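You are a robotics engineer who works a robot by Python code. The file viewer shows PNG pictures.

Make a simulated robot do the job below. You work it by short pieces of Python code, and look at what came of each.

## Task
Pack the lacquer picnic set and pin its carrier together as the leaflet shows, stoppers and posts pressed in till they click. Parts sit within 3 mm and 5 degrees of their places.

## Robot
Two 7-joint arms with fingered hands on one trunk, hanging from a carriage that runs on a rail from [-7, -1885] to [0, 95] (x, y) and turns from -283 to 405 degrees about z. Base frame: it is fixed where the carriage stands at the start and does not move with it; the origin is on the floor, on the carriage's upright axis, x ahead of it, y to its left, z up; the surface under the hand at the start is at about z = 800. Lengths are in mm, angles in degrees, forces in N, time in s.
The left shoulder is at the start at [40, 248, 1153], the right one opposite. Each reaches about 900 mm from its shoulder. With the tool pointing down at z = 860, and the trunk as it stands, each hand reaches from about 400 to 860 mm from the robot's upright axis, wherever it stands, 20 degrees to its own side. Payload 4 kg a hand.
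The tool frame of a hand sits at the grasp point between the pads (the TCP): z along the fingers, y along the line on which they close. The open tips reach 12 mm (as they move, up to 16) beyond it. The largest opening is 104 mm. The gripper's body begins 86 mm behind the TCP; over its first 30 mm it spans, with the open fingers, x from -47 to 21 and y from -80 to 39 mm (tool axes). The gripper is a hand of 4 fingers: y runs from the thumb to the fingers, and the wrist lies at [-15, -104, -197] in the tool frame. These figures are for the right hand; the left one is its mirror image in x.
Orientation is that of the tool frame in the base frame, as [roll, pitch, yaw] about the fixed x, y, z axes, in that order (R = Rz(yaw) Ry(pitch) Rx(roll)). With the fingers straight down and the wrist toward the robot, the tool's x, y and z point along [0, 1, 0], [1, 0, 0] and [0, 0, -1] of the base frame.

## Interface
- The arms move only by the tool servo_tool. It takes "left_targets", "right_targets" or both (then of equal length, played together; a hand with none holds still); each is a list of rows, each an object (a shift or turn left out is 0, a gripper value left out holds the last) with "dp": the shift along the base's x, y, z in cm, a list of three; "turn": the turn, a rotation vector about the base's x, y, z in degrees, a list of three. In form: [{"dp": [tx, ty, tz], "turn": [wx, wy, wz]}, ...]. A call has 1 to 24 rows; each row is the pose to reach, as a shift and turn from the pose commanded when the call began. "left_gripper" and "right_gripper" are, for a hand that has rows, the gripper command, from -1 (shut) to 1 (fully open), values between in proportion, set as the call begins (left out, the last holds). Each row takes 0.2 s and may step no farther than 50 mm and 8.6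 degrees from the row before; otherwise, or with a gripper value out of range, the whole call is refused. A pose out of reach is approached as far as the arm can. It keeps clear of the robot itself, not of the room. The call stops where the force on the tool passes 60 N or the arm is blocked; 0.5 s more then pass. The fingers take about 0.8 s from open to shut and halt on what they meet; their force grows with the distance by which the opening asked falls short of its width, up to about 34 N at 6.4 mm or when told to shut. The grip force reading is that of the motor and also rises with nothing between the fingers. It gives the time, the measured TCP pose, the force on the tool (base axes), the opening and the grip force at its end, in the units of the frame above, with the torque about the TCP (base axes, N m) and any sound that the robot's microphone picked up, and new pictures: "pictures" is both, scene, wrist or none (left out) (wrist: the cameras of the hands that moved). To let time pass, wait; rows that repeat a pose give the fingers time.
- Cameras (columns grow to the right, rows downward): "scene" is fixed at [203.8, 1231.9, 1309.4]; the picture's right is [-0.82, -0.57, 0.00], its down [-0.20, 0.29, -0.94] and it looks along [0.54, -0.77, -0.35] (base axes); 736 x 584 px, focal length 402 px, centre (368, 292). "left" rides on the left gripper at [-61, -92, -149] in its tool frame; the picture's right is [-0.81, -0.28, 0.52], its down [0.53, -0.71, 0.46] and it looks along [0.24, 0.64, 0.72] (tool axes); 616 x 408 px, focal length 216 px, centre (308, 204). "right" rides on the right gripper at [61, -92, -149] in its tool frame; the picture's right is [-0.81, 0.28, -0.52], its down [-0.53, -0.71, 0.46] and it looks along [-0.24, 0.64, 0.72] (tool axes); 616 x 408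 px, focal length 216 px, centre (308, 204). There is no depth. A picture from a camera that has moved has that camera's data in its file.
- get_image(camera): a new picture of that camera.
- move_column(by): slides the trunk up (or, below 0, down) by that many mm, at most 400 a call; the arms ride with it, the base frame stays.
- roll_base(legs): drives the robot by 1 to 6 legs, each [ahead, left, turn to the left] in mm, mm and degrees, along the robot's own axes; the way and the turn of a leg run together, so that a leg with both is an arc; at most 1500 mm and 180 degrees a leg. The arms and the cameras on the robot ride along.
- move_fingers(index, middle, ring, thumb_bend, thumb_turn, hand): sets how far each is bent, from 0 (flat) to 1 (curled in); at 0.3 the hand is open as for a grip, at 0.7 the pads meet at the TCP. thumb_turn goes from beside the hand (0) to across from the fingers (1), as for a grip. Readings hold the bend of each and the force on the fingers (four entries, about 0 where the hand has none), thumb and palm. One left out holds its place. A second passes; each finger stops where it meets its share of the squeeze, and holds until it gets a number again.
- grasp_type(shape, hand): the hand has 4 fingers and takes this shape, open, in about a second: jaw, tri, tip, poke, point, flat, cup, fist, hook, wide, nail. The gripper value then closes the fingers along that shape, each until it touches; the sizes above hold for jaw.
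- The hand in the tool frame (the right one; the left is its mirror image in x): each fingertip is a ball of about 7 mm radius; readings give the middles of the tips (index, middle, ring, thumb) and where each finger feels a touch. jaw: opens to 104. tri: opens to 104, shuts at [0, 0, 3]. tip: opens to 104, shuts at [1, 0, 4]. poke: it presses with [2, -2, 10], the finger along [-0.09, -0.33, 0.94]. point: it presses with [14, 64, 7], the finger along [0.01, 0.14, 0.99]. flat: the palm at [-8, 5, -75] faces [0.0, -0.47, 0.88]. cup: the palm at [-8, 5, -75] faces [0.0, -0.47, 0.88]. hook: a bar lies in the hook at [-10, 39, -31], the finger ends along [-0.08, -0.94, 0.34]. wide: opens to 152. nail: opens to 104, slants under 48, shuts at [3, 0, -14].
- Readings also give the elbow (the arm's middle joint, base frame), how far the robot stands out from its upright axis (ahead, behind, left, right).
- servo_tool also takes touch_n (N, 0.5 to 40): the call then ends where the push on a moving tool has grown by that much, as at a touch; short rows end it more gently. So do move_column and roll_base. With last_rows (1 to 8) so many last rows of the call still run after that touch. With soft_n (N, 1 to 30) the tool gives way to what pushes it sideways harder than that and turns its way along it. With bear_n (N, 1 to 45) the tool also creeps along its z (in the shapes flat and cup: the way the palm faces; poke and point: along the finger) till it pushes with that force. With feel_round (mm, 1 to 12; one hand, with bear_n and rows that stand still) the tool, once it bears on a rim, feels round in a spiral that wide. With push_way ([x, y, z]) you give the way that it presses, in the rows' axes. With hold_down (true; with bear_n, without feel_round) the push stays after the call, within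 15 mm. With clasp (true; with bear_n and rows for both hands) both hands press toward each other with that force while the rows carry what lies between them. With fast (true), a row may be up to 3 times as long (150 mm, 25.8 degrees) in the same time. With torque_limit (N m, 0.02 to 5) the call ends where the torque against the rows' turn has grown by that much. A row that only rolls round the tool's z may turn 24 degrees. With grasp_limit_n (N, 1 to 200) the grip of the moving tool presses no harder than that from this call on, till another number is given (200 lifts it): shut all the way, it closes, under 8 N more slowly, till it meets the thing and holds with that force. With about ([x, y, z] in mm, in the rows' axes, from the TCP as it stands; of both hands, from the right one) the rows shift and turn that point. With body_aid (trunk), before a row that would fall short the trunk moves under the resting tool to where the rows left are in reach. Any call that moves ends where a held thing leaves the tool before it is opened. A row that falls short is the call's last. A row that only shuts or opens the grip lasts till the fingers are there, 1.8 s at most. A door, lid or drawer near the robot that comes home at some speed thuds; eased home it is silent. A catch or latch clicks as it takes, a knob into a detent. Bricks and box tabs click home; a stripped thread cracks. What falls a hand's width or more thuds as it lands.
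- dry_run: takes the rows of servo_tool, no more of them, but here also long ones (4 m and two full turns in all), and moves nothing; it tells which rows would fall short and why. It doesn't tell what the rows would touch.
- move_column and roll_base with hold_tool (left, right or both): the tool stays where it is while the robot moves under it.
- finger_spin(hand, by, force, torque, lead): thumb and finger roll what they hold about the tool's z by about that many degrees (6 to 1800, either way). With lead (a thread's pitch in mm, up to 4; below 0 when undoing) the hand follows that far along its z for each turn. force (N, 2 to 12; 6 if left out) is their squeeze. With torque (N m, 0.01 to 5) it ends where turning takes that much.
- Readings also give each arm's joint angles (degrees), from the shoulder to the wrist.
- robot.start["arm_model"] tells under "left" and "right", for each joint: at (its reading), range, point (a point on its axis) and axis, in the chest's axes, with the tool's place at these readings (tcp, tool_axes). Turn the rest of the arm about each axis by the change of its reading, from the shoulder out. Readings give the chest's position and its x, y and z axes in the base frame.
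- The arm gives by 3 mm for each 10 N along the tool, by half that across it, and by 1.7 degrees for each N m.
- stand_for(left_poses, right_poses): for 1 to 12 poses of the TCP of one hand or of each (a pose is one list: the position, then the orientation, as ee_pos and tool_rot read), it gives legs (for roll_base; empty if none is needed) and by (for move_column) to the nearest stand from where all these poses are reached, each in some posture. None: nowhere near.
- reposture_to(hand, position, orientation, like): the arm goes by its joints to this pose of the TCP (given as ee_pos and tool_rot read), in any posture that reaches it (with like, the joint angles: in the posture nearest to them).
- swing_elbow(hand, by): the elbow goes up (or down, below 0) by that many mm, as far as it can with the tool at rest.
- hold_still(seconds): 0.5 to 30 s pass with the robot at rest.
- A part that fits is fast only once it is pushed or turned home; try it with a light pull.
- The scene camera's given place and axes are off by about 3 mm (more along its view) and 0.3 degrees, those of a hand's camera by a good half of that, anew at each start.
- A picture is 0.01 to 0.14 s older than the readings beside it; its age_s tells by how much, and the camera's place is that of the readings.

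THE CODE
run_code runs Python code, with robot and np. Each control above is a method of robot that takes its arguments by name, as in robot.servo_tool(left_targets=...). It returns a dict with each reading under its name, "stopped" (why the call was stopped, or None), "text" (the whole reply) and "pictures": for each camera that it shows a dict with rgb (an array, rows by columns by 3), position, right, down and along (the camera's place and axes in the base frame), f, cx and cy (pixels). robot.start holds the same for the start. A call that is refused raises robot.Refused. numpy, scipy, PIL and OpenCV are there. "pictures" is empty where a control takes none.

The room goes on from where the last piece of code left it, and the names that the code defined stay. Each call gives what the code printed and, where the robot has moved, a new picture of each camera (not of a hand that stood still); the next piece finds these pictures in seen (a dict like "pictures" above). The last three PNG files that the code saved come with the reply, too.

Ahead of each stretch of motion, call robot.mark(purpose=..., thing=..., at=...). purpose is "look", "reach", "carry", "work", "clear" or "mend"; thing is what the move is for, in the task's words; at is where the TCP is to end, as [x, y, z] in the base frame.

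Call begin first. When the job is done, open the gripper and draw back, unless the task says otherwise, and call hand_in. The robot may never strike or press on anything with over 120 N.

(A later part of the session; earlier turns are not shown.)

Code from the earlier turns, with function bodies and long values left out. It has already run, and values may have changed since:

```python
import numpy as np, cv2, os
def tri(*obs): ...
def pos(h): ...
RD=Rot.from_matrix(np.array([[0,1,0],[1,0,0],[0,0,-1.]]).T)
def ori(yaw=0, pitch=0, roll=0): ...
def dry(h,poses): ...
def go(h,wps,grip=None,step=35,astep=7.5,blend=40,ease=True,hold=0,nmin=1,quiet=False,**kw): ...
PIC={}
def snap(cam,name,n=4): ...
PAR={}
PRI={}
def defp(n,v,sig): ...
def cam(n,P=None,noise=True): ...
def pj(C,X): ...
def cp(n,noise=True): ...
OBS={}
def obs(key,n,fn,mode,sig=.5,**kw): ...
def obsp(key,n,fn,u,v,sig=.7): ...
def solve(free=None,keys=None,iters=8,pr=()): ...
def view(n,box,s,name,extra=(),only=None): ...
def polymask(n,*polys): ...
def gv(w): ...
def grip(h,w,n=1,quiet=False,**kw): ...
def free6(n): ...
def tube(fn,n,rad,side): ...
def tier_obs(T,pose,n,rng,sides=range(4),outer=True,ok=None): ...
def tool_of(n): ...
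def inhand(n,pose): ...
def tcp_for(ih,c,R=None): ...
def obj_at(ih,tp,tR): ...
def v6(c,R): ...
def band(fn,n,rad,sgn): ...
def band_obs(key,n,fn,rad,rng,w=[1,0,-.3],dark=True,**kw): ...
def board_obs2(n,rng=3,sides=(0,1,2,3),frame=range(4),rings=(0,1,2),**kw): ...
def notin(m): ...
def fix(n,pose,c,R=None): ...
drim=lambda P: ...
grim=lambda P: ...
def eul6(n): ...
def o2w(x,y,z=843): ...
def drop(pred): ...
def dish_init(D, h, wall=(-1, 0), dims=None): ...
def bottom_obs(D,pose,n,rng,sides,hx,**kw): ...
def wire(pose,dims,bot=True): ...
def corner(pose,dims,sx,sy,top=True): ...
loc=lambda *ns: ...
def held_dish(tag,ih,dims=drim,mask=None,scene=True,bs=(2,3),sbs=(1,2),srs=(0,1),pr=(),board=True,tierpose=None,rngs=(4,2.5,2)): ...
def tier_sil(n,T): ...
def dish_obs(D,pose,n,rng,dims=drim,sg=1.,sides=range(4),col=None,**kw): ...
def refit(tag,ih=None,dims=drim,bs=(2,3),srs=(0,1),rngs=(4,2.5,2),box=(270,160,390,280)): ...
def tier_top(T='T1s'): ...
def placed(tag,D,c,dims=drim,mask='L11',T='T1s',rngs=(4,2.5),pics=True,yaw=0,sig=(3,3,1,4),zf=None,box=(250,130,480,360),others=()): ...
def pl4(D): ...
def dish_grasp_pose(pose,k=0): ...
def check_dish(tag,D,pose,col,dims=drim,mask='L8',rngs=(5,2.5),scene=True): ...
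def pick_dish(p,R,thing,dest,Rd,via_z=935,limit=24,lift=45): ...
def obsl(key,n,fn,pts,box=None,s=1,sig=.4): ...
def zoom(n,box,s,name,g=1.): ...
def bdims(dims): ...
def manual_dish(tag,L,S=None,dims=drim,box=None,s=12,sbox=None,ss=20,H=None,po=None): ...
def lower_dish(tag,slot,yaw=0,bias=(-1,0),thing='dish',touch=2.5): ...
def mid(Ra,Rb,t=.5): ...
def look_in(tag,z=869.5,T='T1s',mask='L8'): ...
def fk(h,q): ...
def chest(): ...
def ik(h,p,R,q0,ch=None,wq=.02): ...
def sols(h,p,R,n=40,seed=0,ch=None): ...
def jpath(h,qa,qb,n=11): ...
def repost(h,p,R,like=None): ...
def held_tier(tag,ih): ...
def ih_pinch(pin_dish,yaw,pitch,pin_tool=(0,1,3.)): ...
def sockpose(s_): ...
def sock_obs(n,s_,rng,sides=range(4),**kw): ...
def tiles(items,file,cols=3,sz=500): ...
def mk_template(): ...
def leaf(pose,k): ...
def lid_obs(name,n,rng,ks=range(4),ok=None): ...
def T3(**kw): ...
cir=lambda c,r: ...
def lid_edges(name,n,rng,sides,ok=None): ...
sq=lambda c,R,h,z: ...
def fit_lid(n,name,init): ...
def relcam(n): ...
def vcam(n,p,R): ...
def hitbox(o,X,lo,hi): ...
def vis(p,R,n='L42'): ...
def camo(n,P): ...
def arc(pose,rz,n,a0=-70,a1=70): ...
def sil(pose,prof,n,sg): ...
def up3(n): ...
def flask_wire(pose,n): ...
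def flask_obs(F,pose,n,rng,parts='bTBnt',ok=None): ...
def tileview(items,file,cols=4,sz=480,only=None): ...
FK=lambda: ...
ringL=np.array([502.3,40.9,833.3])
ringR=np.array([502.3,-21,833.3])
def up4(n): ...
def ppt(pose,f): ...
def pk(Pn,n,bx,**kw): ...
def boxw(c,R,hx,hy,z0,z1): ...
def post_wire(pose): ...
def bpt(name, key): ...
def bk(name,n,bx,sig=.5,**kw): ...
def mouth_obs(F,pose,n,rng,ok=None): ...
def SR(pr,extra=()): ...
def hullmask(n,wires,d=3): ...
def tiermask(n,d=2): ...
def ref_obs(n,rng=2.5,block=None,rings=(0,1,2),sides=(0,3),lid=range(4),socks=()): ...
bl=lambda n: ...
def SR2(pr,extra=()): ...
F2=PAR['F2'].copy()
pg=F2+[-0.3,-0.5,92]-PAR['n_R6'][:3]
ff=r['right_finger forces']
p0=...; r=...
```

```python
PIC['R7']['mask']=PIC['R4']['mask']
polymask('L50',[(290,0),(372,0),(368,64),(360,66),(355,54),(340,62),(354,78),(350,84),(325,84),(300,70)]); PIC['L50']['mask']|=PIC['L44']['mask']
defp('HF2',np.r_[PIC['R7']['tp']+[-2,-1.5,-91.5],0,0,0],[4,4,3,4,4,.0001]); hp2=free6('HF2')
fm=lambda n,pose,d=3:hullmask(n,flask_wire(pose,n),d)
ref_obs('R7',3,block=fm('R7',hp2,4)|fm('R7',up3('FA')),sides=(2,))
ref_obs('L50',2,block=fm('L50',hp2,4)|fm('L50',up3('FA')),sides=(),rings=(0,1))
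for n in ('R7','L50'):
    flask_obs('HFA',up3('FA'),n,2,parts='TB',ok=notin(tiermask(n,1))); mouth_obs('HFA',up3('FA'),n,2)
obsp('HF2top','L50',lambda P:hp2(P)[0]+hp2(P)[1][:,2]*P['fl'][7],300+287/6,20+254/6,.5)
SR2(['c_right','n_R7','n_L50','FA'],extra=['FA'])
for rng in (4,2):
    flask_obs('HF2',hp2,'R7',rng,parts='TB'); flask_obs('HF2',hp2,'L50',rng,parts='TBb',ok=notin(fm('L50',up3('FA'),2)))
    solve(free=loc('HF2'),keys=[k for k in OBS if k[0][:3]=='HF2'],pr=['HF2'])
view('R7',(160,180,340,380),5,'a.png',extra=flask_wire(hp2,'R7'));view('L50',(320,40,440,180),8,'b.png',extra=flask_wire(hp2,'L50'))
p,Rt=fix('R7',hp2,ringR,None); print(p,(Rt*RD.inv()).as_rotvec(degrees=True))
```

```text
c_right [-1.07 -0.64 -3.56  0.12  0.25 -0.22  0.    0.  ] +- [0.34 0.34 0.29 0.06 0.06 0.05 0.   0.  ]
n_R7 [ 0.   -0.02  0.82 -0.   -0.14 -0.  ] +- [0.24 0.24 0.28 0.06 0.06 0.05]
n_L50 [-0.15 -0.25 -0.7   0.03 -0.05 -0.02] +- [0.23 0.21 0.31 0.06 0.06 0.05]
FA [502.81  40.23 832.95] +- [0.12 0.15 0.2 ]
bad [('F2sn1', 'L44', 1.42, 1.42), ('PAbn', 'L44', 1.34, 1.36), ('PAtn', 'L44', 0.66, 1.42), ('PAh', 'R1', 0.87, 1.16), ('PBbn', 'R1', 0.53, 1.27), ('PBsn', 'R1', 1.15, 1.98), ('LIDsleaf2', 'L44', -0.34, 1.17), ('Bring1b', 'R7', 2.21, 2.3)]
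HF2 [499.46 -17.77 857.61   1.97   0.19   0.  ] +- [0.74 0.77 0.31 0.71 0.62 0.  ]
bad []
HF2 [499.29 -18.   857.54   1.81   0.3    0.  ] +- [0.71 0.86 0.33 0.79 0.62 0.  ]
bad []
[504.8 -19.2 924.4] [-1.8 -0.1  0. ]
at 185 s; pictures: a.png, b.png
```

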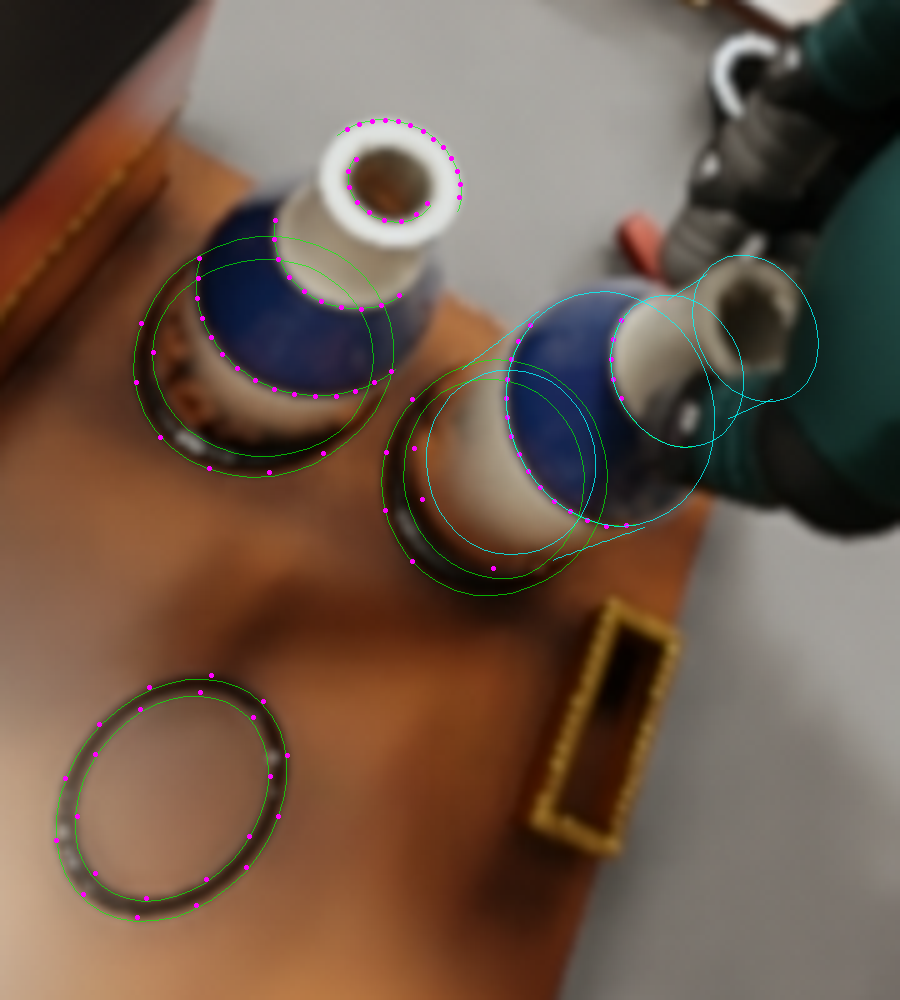

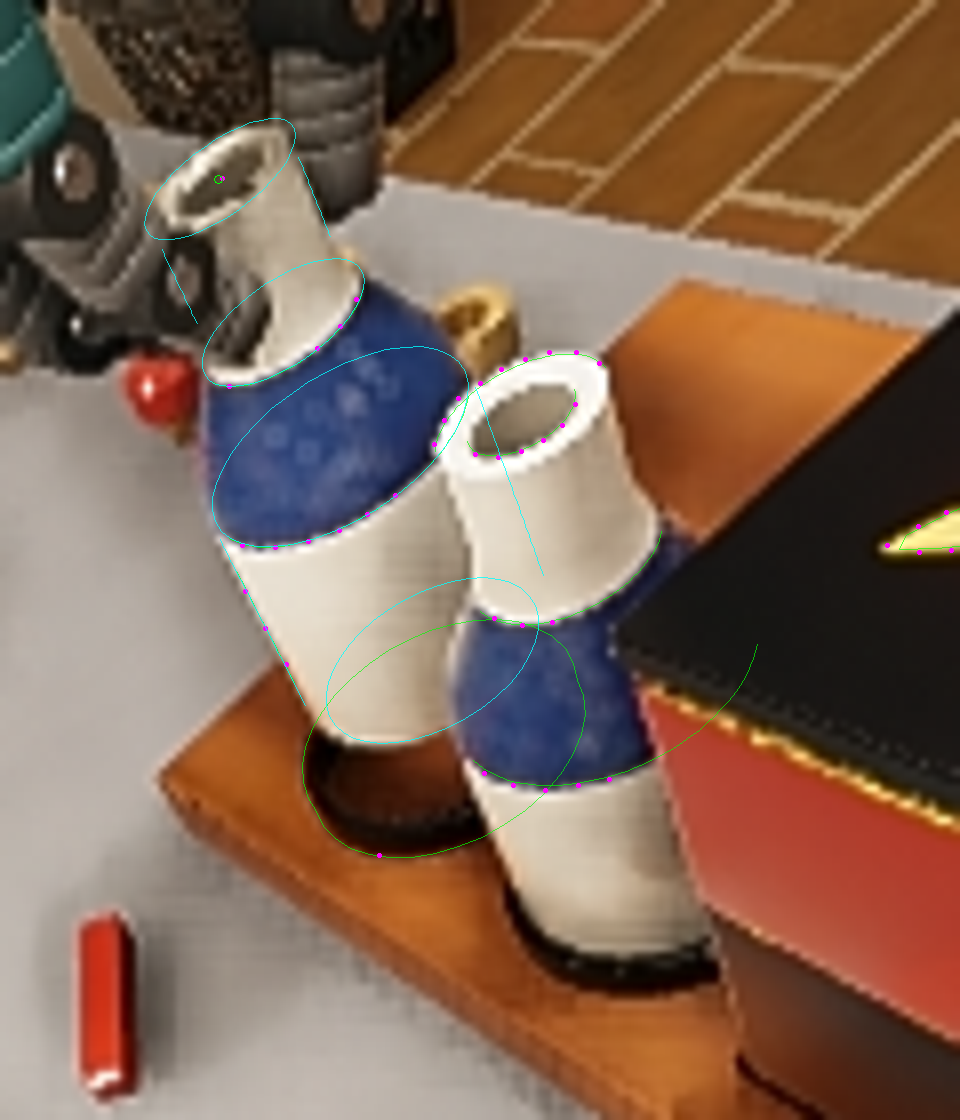

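```python
OBS.pop(('Bring1b','R7'),None)
r=go('right',[(p+[0,0,15],Rt),(p+[0,0,9],Rt),(p+[0,0,-3],Rt)],step=4,touch_n=2.5)
d=pos('right')-p; print(d)
if d[2]<1.5:
    robot.mark(purpose='clear',thing='second flask',at=list(map(float,pos('right')+[0,0,36])))
    r=grip('right',44)
snap('right','R8');snap('left','L51')
zoom('R8',(160,170,480,408),4,'a.png');zoom('L51',(320,40,440,180),8,'b.png')
tiles([(n,(445,-200,828),28) for n in ['L37','L44','L49','R7','R8']]+[(n,(385,-265,828),28) for n in ['L44','L49','L43','L31','L20']],'c.png',cols=5,sz=380)
```

```text
right pos [504.2 -18.7 923.6] rot [-1.2 -0.2  0.1] F [-0.6, 0.5, 0.3] T [-0.01, 0.01, 0.02] w 13.2 ff [4.5, 6.6, 0.0, 0.0, 10.3, 0.1] stop stopped in row 8 (right hand): the force on the tool changed by as much as was asked; the commanded pose now lies on the row's line, as far along as the tool got t 187.2
   > right_touch: [[6.8, 7.2, 4.4], [-7.8, 8.1, 4.2], -, [-1.5, -11.7, 3.5]]
[-0.6  0.5 -0.8]
right pos [504.9 -20.3 922.8] rot [-1.2 -0.2  0.1] F [0.1, -0.2, -0.3] T [0.01, 0.01, -0.02] w 42.7 ff [0.1, 0.0, 0.0, 0.1, 0.1, 0.1] stop None t 188.4
   > left_mean force: [0.34, -0.08, -0.07]
   > right_mean force: [-0.14, 0.06, 0.49]
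   tips [[9.0, 28.6, 4.3], [-9.2, 29.0, 3.8], [-24.2, -6.4, -56.3], [0.8, -30.1, 2.8]] gf 0.0
L37 [367, 1, 400, 34] 11.515151515151516
L44 [330, 76, 355, 101] 15.2
L49 [330, 76, 355, 101] 15.2
R7 [336, 358, 379, 401] 8.837209302325581
R8 [345, 362, 391, 408] 8.26086956521739
L44 [334, 53, 357, 76] 16.52173913043478
L49 [334, 53, 357, 76] 16.52173913043478
L43 [323, 75, 347, 99] 15.833333333333334
L31 [326, 123, 348, 145] 17.272727272727273
L20 [326, 96, 350, 120] 15.833333333333334
at 188 s; pictures: scene, right, a.png, b.png, c.png
```

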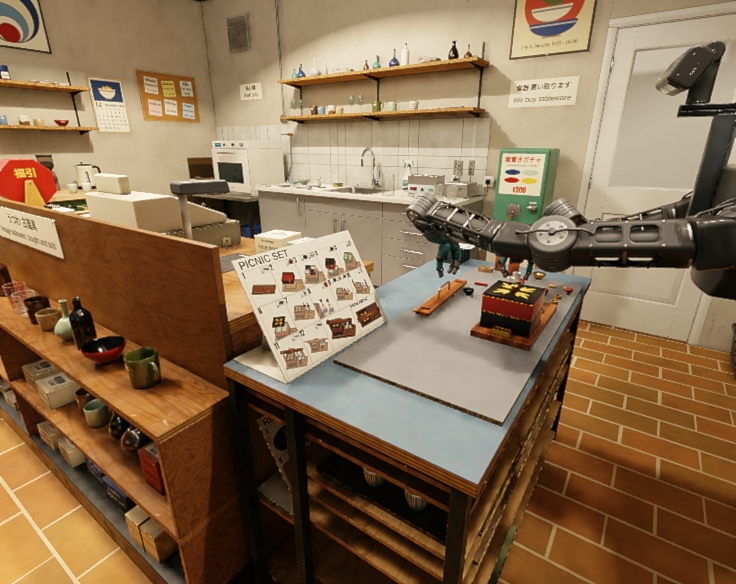

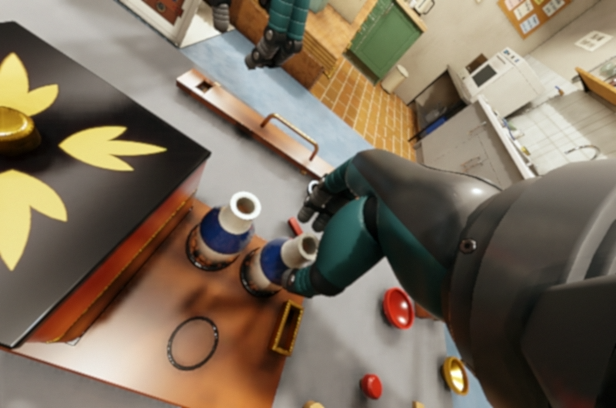

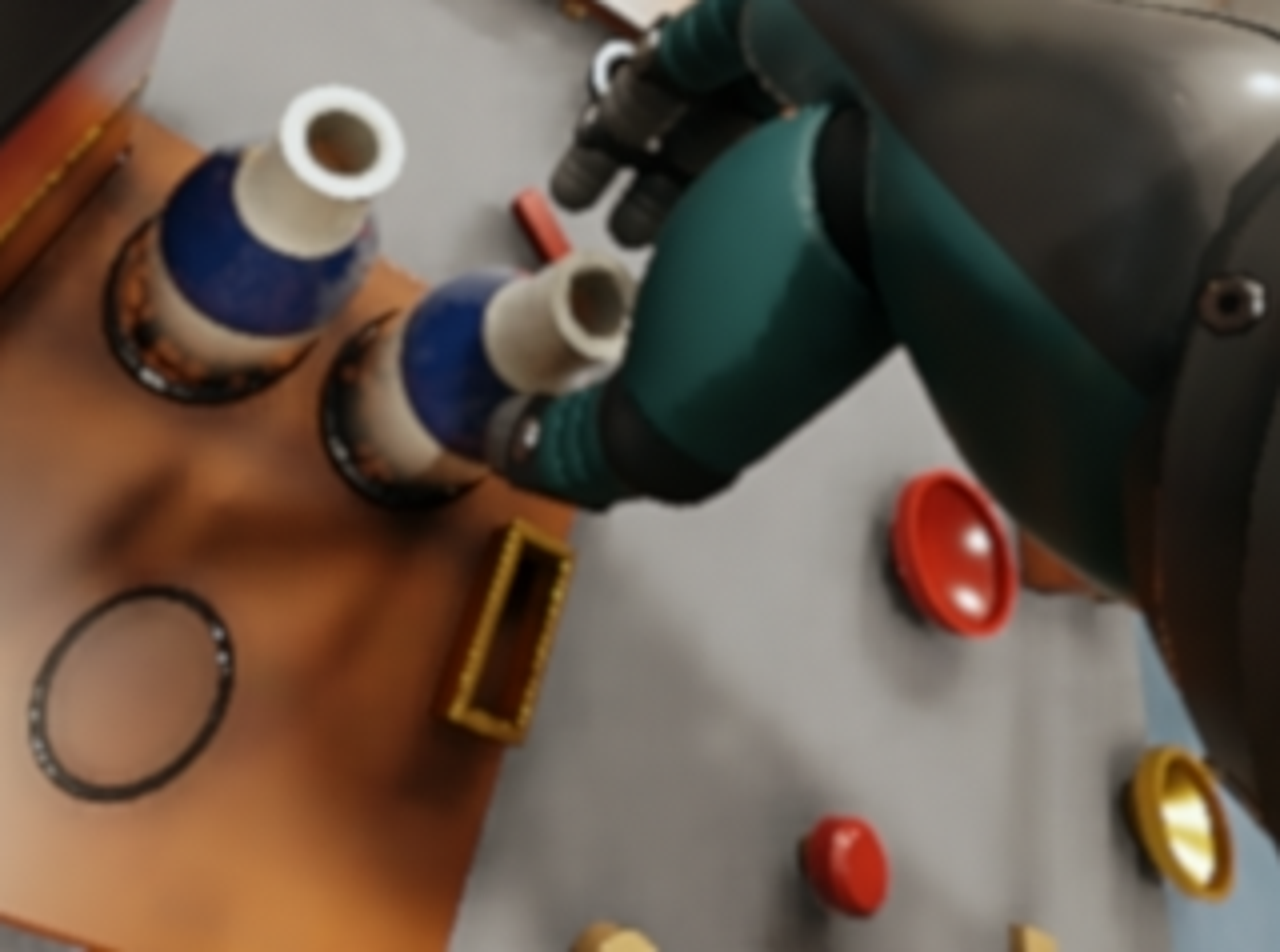

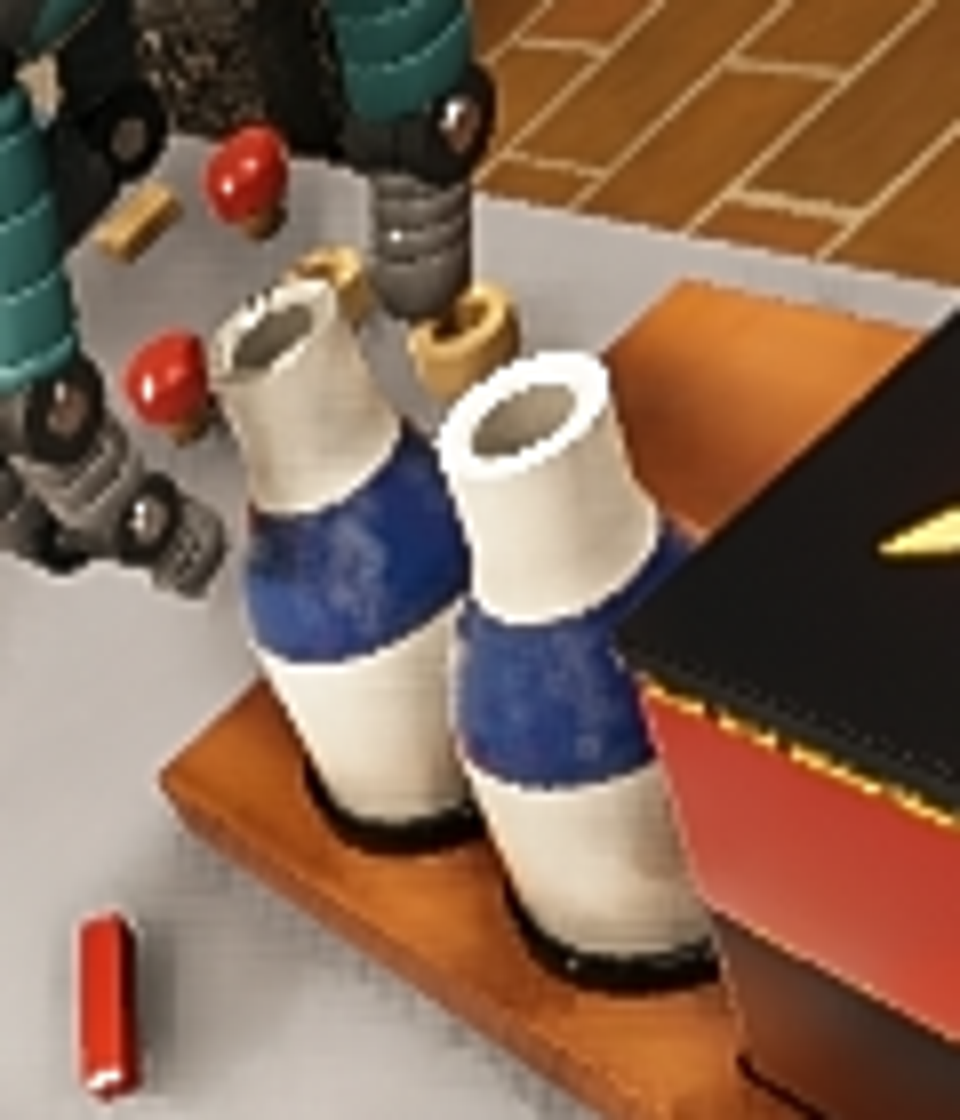

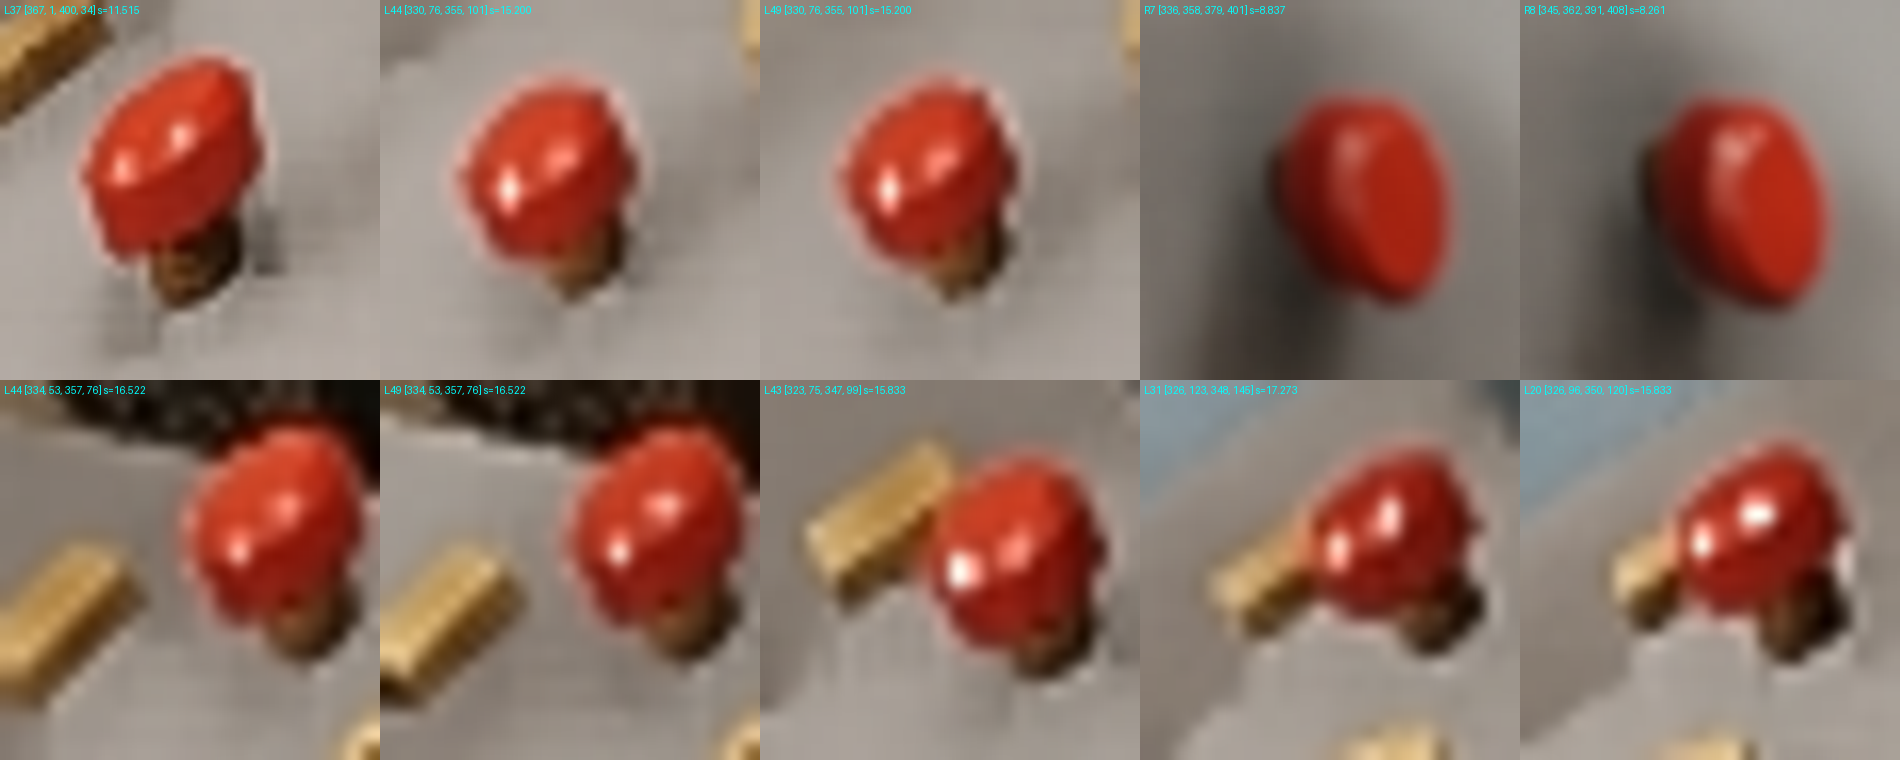

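```python
from scipy.spatial import ConvexHull
AA=np.linspace(0,2*np.pi,72,endpoint=False)
def hullfn(pose,circles,n):
    def fn(P,t):
        C=cam(n,P); c,R=pose(P); cs=circles(P)
        X=np.vstack([np.stack([r*np.cos(AA),r*np.sin(AA),0*AA+z],1) for r,z in cs])@R.T+c
        q=(X-C[0])@C[1].T; xy=q[:,:2]/q[:,2:]; m=X.mean(0); qm=(m-C[0])@C[1].T; c0=qm[:2]/qm[2]
        E=ConvexHull(xy-c0).equations; th=2*np.pi*np.asarray(t); D=np.stack([np.cos(th),np.sin(th)],1)
        dn=D@E[:,:2].T; rr=np.where(dn>1e-9,-E[:,2]/np.maximum(dn,1e-9),1e9).min(1)
        return C[0]+(np.c_[c0+D*rr[:,None],np.ones(len(D))]*qm[2])@C[1]
    return fn
def hull_obs(key,pose,circles,n,rng,w,mode='dn',seg=3,minstr=6,ok=None,sig=.5):
    fn=hullfn(pose,circles,n); m=fn(PAR,np.linspace(0,1,12,endpoint=False)).mean(0)
    obs(key,n,fn,mode,side=lambda X:(X-m)/np.linalg.norm(X-m,axis=1,keepdims=True),w=w,rng=rng,seg=seg,minstr=minstr,ok=ok,sig=sig)
defp('stp',[13.5,14,25,11.5,28,7],[2,4,4,2,4,1]) # head r, head bottom z, head side top z, top r, top z, cork r
HEAD=lambda P:[(P['stp'][0],P['stp'][1]),(P['stp'][0],P['stp'][2]),(P['stp'][3],P['stp'][4])]
defp('SA',[445,-200,813.3],[8,8,.3]); defp('SB',[380,-265,813.3],[10,10,.3])
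def redblob(n,X,hw):
    C=cam(n); uv=pj(C,np.array([X],float))[0]; h=int(hw*C[2]/((np.array(X)-C[0])@C[1][2])); u,v=int(uv[0]),int(uv[1])
    a,b=max(0,v-h),max(0,u-h); im=PIC[n]['rgb'][a:v+h,b:u+h].astype(float); m=(im[...,0]>1.9*im[...,1])&(im[...,0]>70)
    m=cv2.morphologyEx(m.astype(np.uint8),cv2.MORPH_CLOSE,np.ones((3,3))); ys,xs=np.nonzero(m); return b+xs.mean()+.5,a+ys.mean()+.5
VA=['L37','L44','L49','R7','R8','L43','L31','L20']; VB=['L44','L49','L43','L31','L20']
PIC['R8']['mask']=PIC['R2']['mask']; PIC['L51']['mask']=PIC['L44']['mask']
ref_obs('R8',3,block=fm('R8',up3('FA'))|hullmask('R8',boxw(ringR,np.eye(3),26,26,0,100)),sides=(2,),rings=(2,))
for S,V in (('SA',VA),('SB',VB)):
    X,e=tri(*[(cp(n),*redblob(n,PAR[S]+[0,0,20],30)) for n in V]); print(X,e); PAR[S][:2]=X[:2]; PRI[S][0][:2]=X[:2]
for rng in (3,2,1.5):
    for S,V in (('SA',VA),('SB',VB)):
        for n in V: hull_obs(S+'h',up3(S),HEAD,n,rng,[.6,-.8,-.1])
    solve(free=loc('SA','SB','stp','R8'),keys=[k for k in OBS if k[0] in('SAh','SBh') or k[1]=='R8'],pr=['SA','SB','stp'])
def stop_wire(pose,n):
    t=np.linspace(0,1,40); q=PAR['stp']
    return [arc(pose,lambda P,r=r,z=z:(r,z),n,-180,180)(PAR,t) for r,z in HEAD(PAR)+[(q[5],0)]]
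tileview([(n,PAR['SA']+[0,0,15],26,stop_wire(up3('SA'),n)) for n in VA[:1]+VA[2:6]]+[(n,PAR['SB']+[0,0,15],26,stop_wire(up3('SB'),n)) for n in VB],'a.png',cols=5,sz=380,only='S')
```

```text
[ 445.  -203.6  831.1] [[0.1, 0.0], [-0.3, -0.3], [-0.3, -0.3], [-0.7, 0.4], [0.0, 0.9], [-0.1, 0.0], [-0.4, 0.1], [0.1, 0.6]]
[ 377.4 -251.5  832.5] [[-0.0, 0.1], [-0.0, -0.0], [0.4, 0.1], [-0.1, -0.0], [-0.1, -0.1]]
SA [ 445.32 -203.61  813.14] +- [0.13 0.37 0.26]
SB [ 377.44 -254.2   813.43] +- [0.25 0.69 0.26]
stp [11.16 12.68 23.29  9.25 25.2   7.  ] +- [0.11 0.33 0.43 0.65 0.47 1.  ]
bad [('SBh', 'L43', 0.32, 0.87)]
SA [ 445.45 -203.49  813.17] +- [0.11 0.35 0.27]
SB [ 377.38 -254.1   813.39] +- [0.27 0.73 0.27]
stp [11.08 12.45 23.28  9.51 25.06  7.  ] +- [0.1  0.35 0.5  0.63 0.48 1.  ]
bad []
SA [ 445.46 -203.53  813.19] +- [0.11 0.35 0.27]
SB [ 377.4  -254.13  813.38] +- [0.27 0.73 0.27]
stp [11.06 12.44 23.28  9.48 25.05  7.  ] +- [0.1  0.35 0.51 0.64 0.49 1.  ]
bad []
at 188 s; pictures: a.png
```

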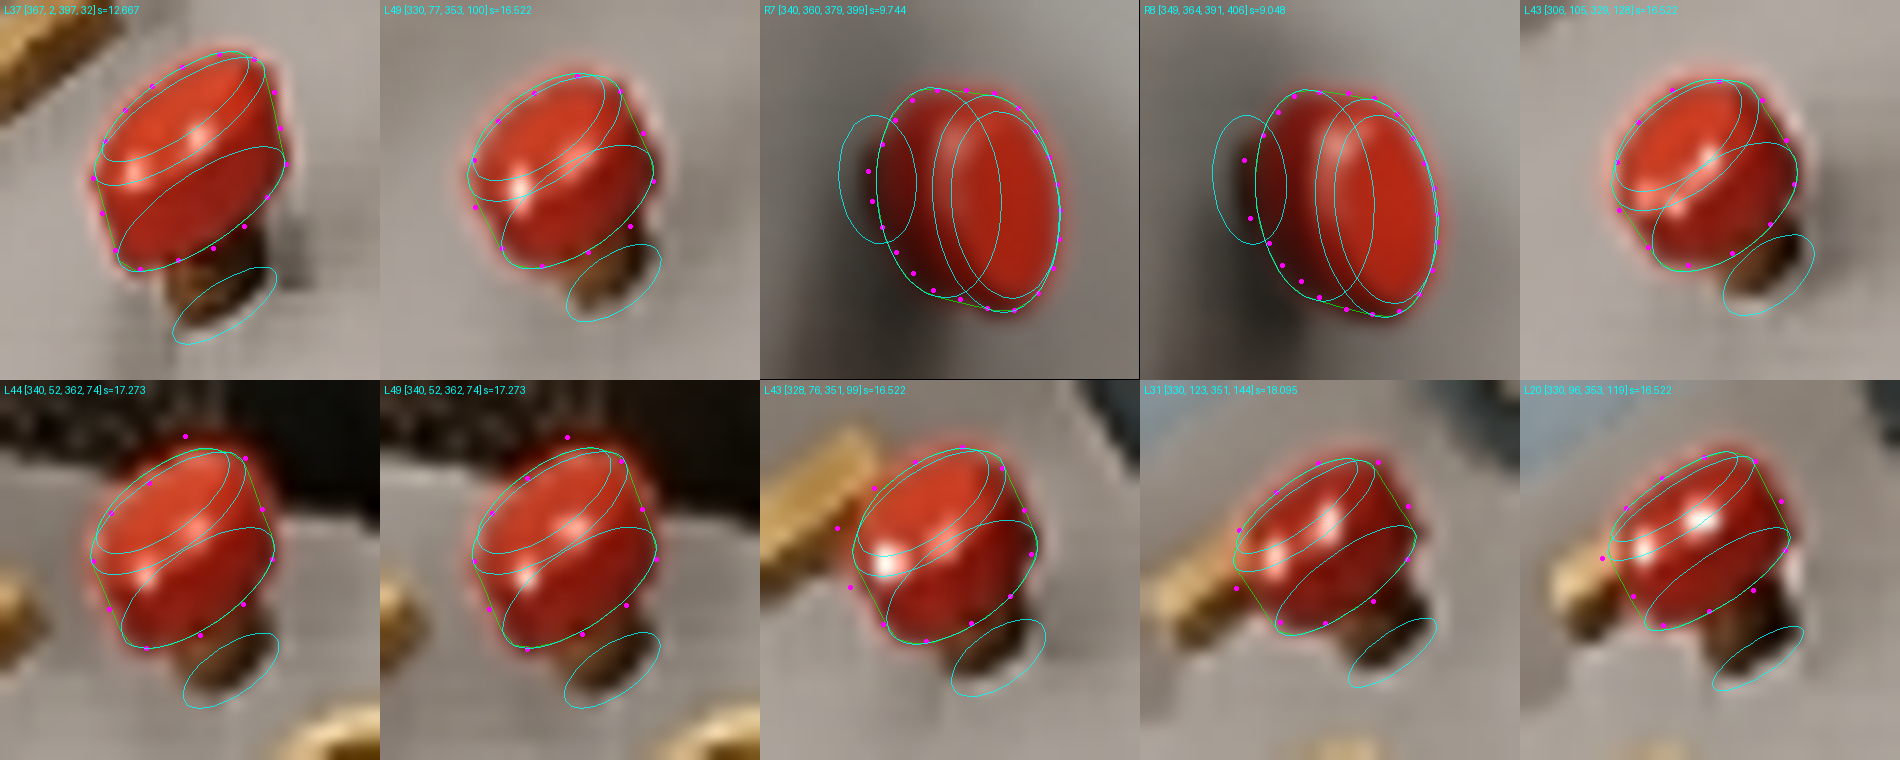

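```python
SA=PAR['SA'].copy(); SB=PAR['SB'].copy(); Ra=ori(22)
p0=pos('right')
wps=[(p0+[0,0,36],RD),((470,-130,950),ori(12)),(SA+[0,0,85],Ra),(SA+[0,0,50],Ra)]
print(dry('right',wps+[(SA+[0,0,22],Ra)]))
robot.mark(purpose='reach',thing='first stopper',at=list(map(float,SA+[0,0,22.5])))
r=go('right',wps,step=30,blend=30)
snap('right','R9');snap('left','L52');snap('scene','S52'); PIC['R9']['mask']=PIC['R2']['mask']; PIC['L52']['mask']=PIC['L44']['mask']
print(r['right_elbow'],r['right_joint angles'])
zoom('R9',(0,0,616,408),2.5,'a.png')
```

```text
every row is in reach
right fingertips at the last pose, as now bent (base frame): [[469.0, -183.0, 832.0], [476.0, -200.0, 832.0], [448.0, -228.0, 892.0], [417.0, -214.0, 833.0]]
right pos [ 444.2 -203.1  864.3] rot [-0.2 -0.1 21.7] F [0.2, 0.2, 0.3] T [0.03, 0.04, -0.01] w 42.9 ff [0.0, 0.0, 0.1, 0.0, 0.1, 0.0] stop None t 191.1
[144.7, -543.1, 1051.2] [38.7, 67.9, -52.7, 133.1, 45.7, -64.2, 41.6]
at 191 s; pictures: scene, right, a.png
```

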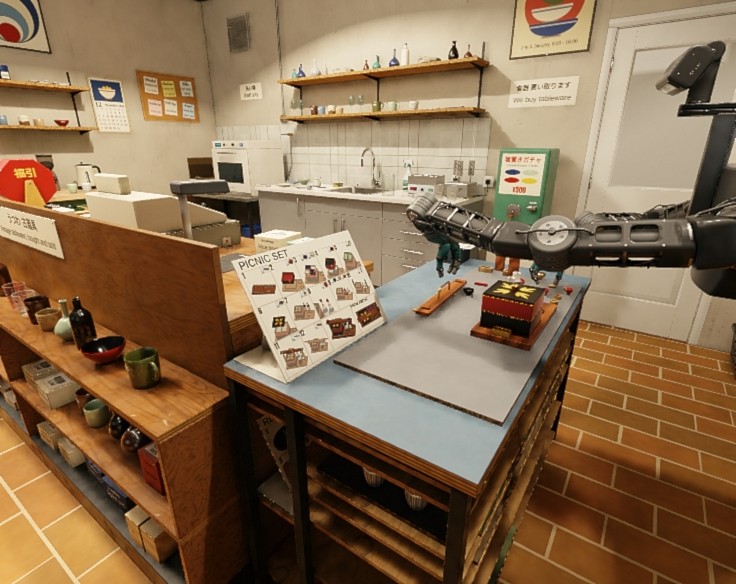

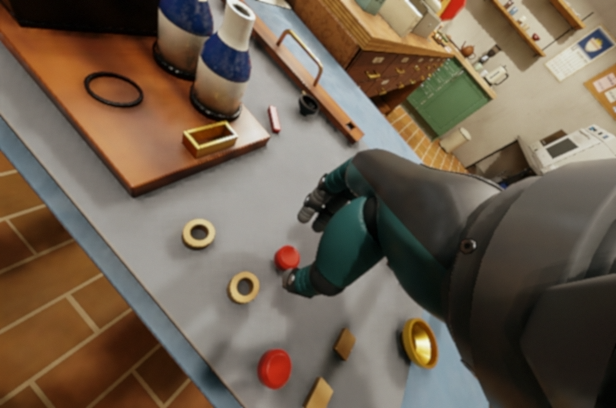

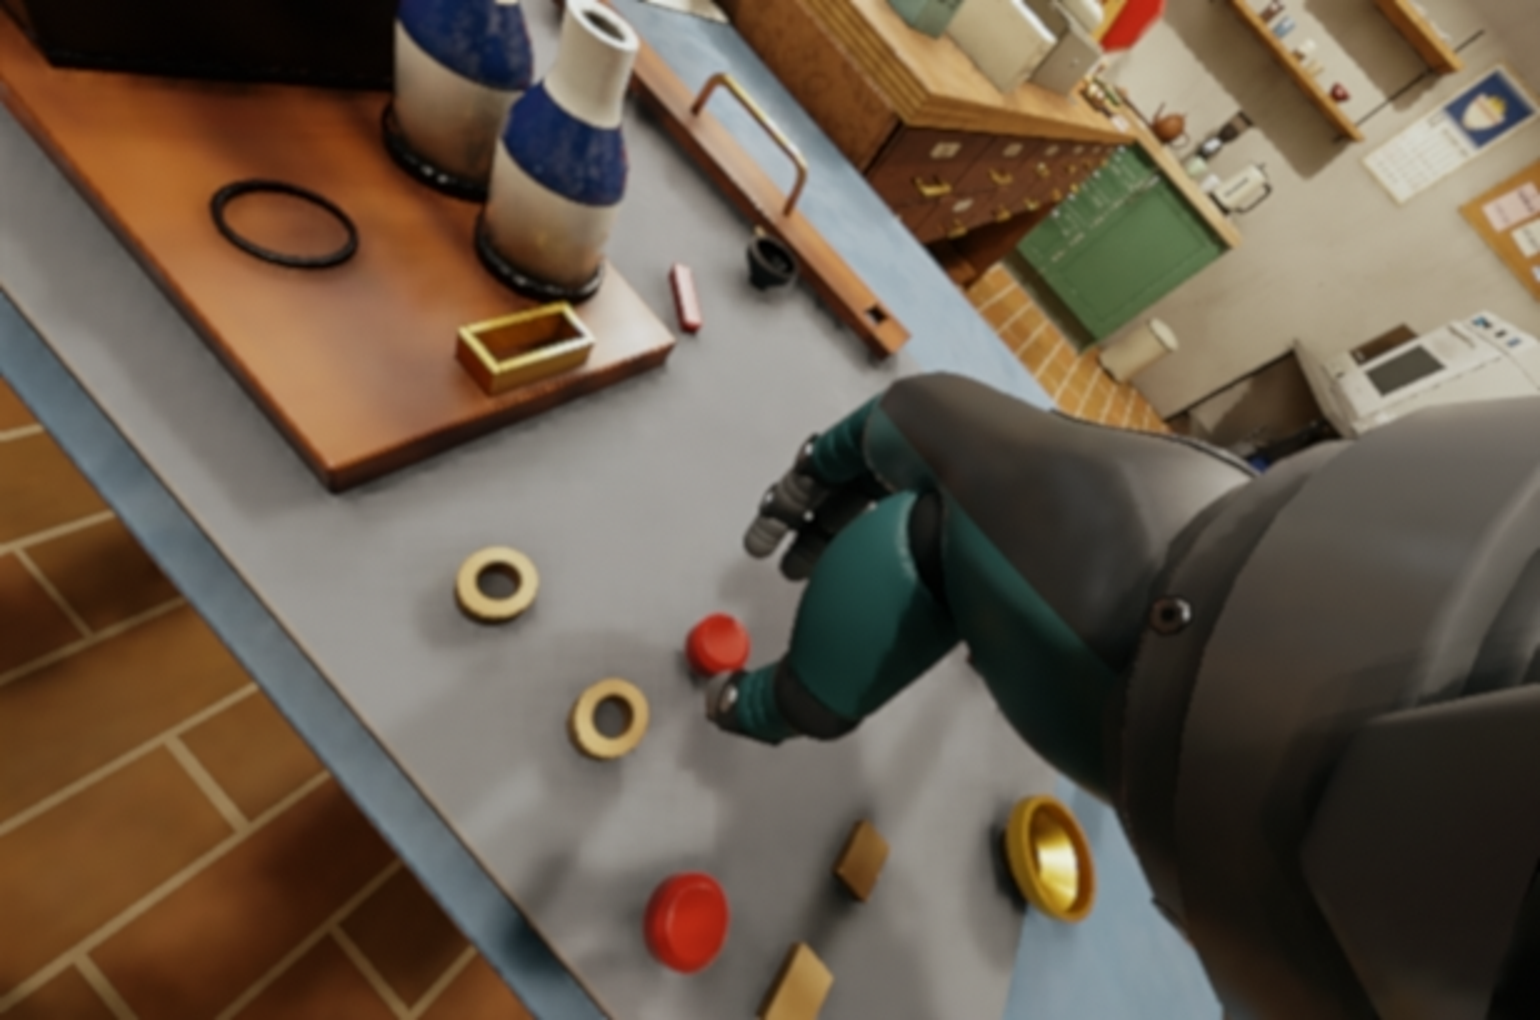

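```python
def SR3(pr,extra=()):
    base=('c_right','BAR','bar','fl','flm','PA','PB','post','LIDs','FA','FB','SA','SB','stp')
    ks=[k for k in OBS if k[1][0]=='R' or k[0][:2] in('F1','F2','PA','PB','HF','SA','SB') or k[0].startswith(('BAR','LIDs')) or (k[1][0]=='L' and k[1][1:].isdigit() and int(k[1][1:]) in [37,38]+list(range(43,200)))]
    solve(free=lambda x:x in base+tuple(extra) or x[:3]=='n_R' or (x[:3]=='n_L' and x[3:].isdigit() and int(x[3:]) in [37,38]+list(range(43,200))),keys=ks,pr=pr,iters=5)
defp('FB',ringR,[1.5,1.5,.3])
ref_obs('L52',2,block=fm('L52',up3('FA'))|fm('L52',up3('FB')),sides=(),rings=(0,1))
board_obs2('R9',rng=2.5,sides=(2,),frame=[],rings=(2,))
for rng in (3,1.5):
    for S in ('SA','SB'): hull_obs(S+'h',up3(S),HEAD,'R9',rng,[.6,-.8,-.1])
    flask_obs('HFB',up3('FB'),'R9',rng,parts='TBn'); mouth_obs('HFB',up3('FB'),'R9',rng)
    flask_obs('HFB',up3('FB'),'L52',rng,parts='TBbn',ok=notin(fm('L52',up3('FA'),2))); mouth_obs('HFB',up3('FB'),'L52',rng)
    flask_obs('HFB',up3('FB'),'R8',rng,parts='TB'); mouth_obs('HFA',up3('FA'),'R8',rng); mouth_obs('HFA',up3('FA'),'L52',rng)
    SR3(['c_right','n_R9','SA','SB','stp','FA','FB','fl'])
tileview([('R9',PAR[S]+[0,0,15],26,stop_wire(up3(S),'R9')) for S in ('SA','SB')]+[('R9',PAR['FB']+[0,0,55],60,flask_wire(up3('FB'),'R9')),('L52',PAR['FB']+[0,0,55],60,flask_wire(up3('FB'),'L52'))],'a.png')
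```

```text
c_right [-0.88 -0.44 -3.52  0.13  0.27 -0.21  0.    0.  ] +- [0.27 0.27 0.24 0.05 0.05 0.04 0.   0.  ]
n_R9 [ 0.97 -0.53 -0.37 -0.03 -0.01  0.01] +- [0.26 0.27 0.3  0.07 0.07 0.05]
SA [ 445.34 -204.19  813.13] +- [0.13 0.28 0.25]
SB [ 377.19 -254.83  813.43] +- [0.2  0.36 0.25]
stp [11.21 12.23 22.69  9.2  24.94  7.  ] +- [0.08 0.32 0.43 0.64 0.5  1.  ]
FA [502.74  40.15 832.82] +- [0.1  0.11 0.16]
FB [502.05 -20.19 832.98] +- [0.16 0.16 0.16]
fl [ 23.85  23.05  50.34  13.89  75.    11.58  12.5  100.83] +- [0.15 0.1  0.2  0.13 0.21 0.17 2.   0.19]
bad [('F2sn1', 'L44', 1.43, 1.43), ('PAbn', 'L44', 1.39, 1.4), ('PAtn', 'L44', 0.71, 1.48), ('PAh', 'R1', 0.87, 1.15), ('PBbn', 'R1', 0.48, 1.2), ('PBsn', 'R1', 1.07, 1.88), ('LIDsleaf2', 'L44', -0.35, 1.17), ('SAh', 'R9', -0.23, 0.85), ('HFBmo', 'R9', -0.73, 1.21)]
c_right [-0.85 -0.41 -3.49  0.13  0.26 -0.2   0.    0.  ] +- [0.27 0.27 0.24 0.05 0.05 0.04 0.   0.  ]
n_R9 [ 1.   -0.64 -0.38  0.    0.01  0.  ] +- [0.26 0.27 0.3  0.06 0.07 0.05]
SA [ 445.35 -204.35  813.12] +- [0.13 0.28 0.25]
SB [ 377.13 -255.04  813.44] +- [0.2  0.35 0.25]
stp [11.32 12.2  22.44  9.03 24.96  7.  ] +- [0.08 0.32 0.42 0.67 0.51 1.  ]
FA [502.74  40.13 832.82] +- [0.1  0.11 0.16]
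FB [501.98 -20.19 832.94] +- [0.16 0.16 0.16]
fl [ 23.86  23.05  50.33  13.87  74.95  11.67  12.5  100.8 ] +- [0.15 0.1  0.2  0.13 0.21 0.14 2.   0.19]
bad [('F2sn1', 'L44', 1.48, 1.48), ('PAbn', 'L44', 1.39, 1.4), ('PAtn', 'L44', 0.71, 1.49), ('PAh', 'R1', 0.87, 1.15), ('PBbn', 'R1', 0.48, 1.2), ('PBsn', 'R1', 1.06, 1.87), ('LIDsleaf2', 'L44', -0.35, 1.17), ('HF1bt', 'L46', 0.8, 0.81)]
at 191 s; pictures: a.png
```

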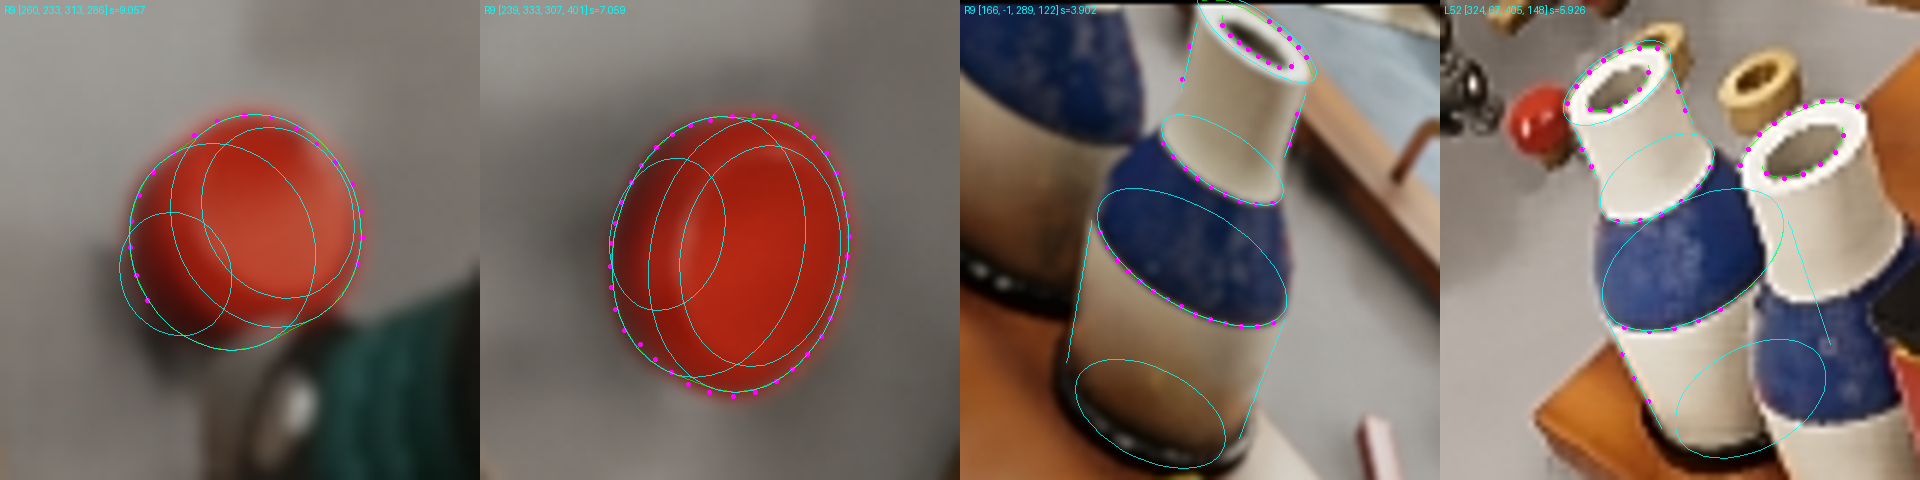

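```python
SA=PAR['SA'].copy()
pg=SA+[0,0,21.2]-Ra.apply([0,0.3,0])-PAR['n_R9'][:3]
r=go('right',[(pg+[0,0,14],Ra),(pg,Ra)],grip=gv(34),step=12,touch_n=3)
print(pos('right')-pg)
r=grip('right',0,grasp_limit_n=11)
snap('right','R10'); zoom('R10',(240,190,360,310),7,'a.png')
```

```text
right pos [ 444.6 -203.9  833.7] rot [-0.2 -0.1 22.2] F [-0.4, 0.1, 0.3] T [0.04, 0.01, 0.03] w 34.5 ff [0.0, 0.1, 0.0, 0.0, 0.1, 0.0] stop None t 192.7
[ 0.5 -0.1 -1. ]
right pos [ 444.6 -204.   833.8] rot [-0.2 -0.1 22.2] F [-0.5, 0.0, 1.0] T [0.02, 0.01, 0.01] w 16.4 ff [5.1, 5.0, 0.1, 0.0, 10.3, 0.1] stop None t 194.2
   > left_mean force: [-0.16, 0.02, -0.05]
   > right_mean force: [0.15, -0.14, 0.05]
   > right_touch: [[4.7, 9.0, 4.0], [-6.5, 9.9, 3.0], -, [-0.4, -12.0, 4.1]]
   tips [[9.5, 11.8, 3.3], [-9.5, 15.1, 3.8], [-25.5, -7.1, -60.3], [-0.3, -17.1, 3.1]] gf 11.7
at 194 s; pictures: scene, right, a.png
```

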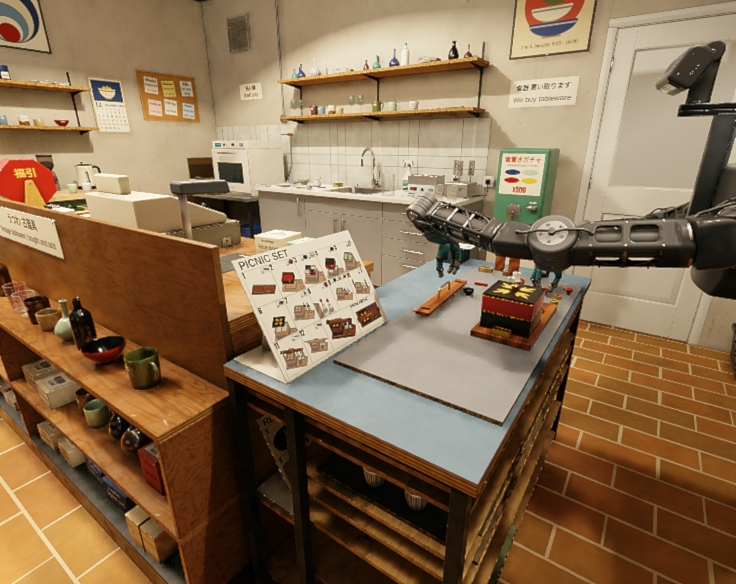

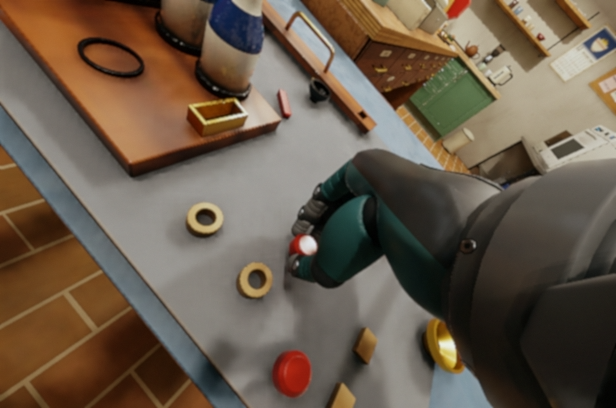

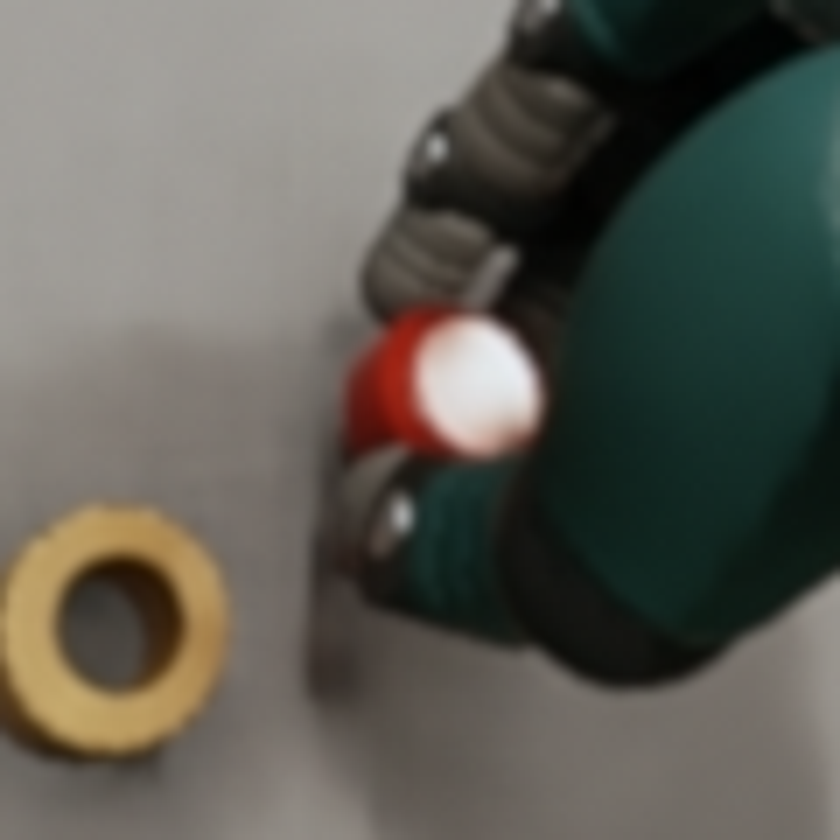

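```python
mA=PAR['FA']+[0,0,PAR['fl'][7]]; mB=PAR['FB']+[0,0,PAR['fl'][7]]; Rb=ori(5)
p0=pos('right'); hov=mA+[0.3,1.2,20.5+8]
robot.mark(purpose='carry',thing='first stopper',at=list(map(float,mA+[0,1,9])))
r=go('right',[(p0+[0,0,45],Ra),((478,-110,972),ori(12)),(hov+[-2,-8,16],Rb),(hov,Rb)],step=30,blend=30)
snap('right','R11');snap('left','L53')
zoom('R11',(230,190,370,330),7,'a.png');zoom('L53',(340,40,420,140),10,'b.png')
```

```text
right pos [503.   40.2 963.3] rot [-0.1  0.1  5. ] F [0.4, -0.6, -0.1] T [0.0, 0.02, 0.02] w 16.4 ff [5.9, 6.9, 0.0, 0.1, 10.5, 0.0] stop None t 197.2
   > right_touch: [[4.5, 8.0, 3.8], [-6.9, 9.1, 2.8], -, [-1.5, -13.2, 2.6]]
at 197 s; pictures: scene, right, a.png, b.png
```

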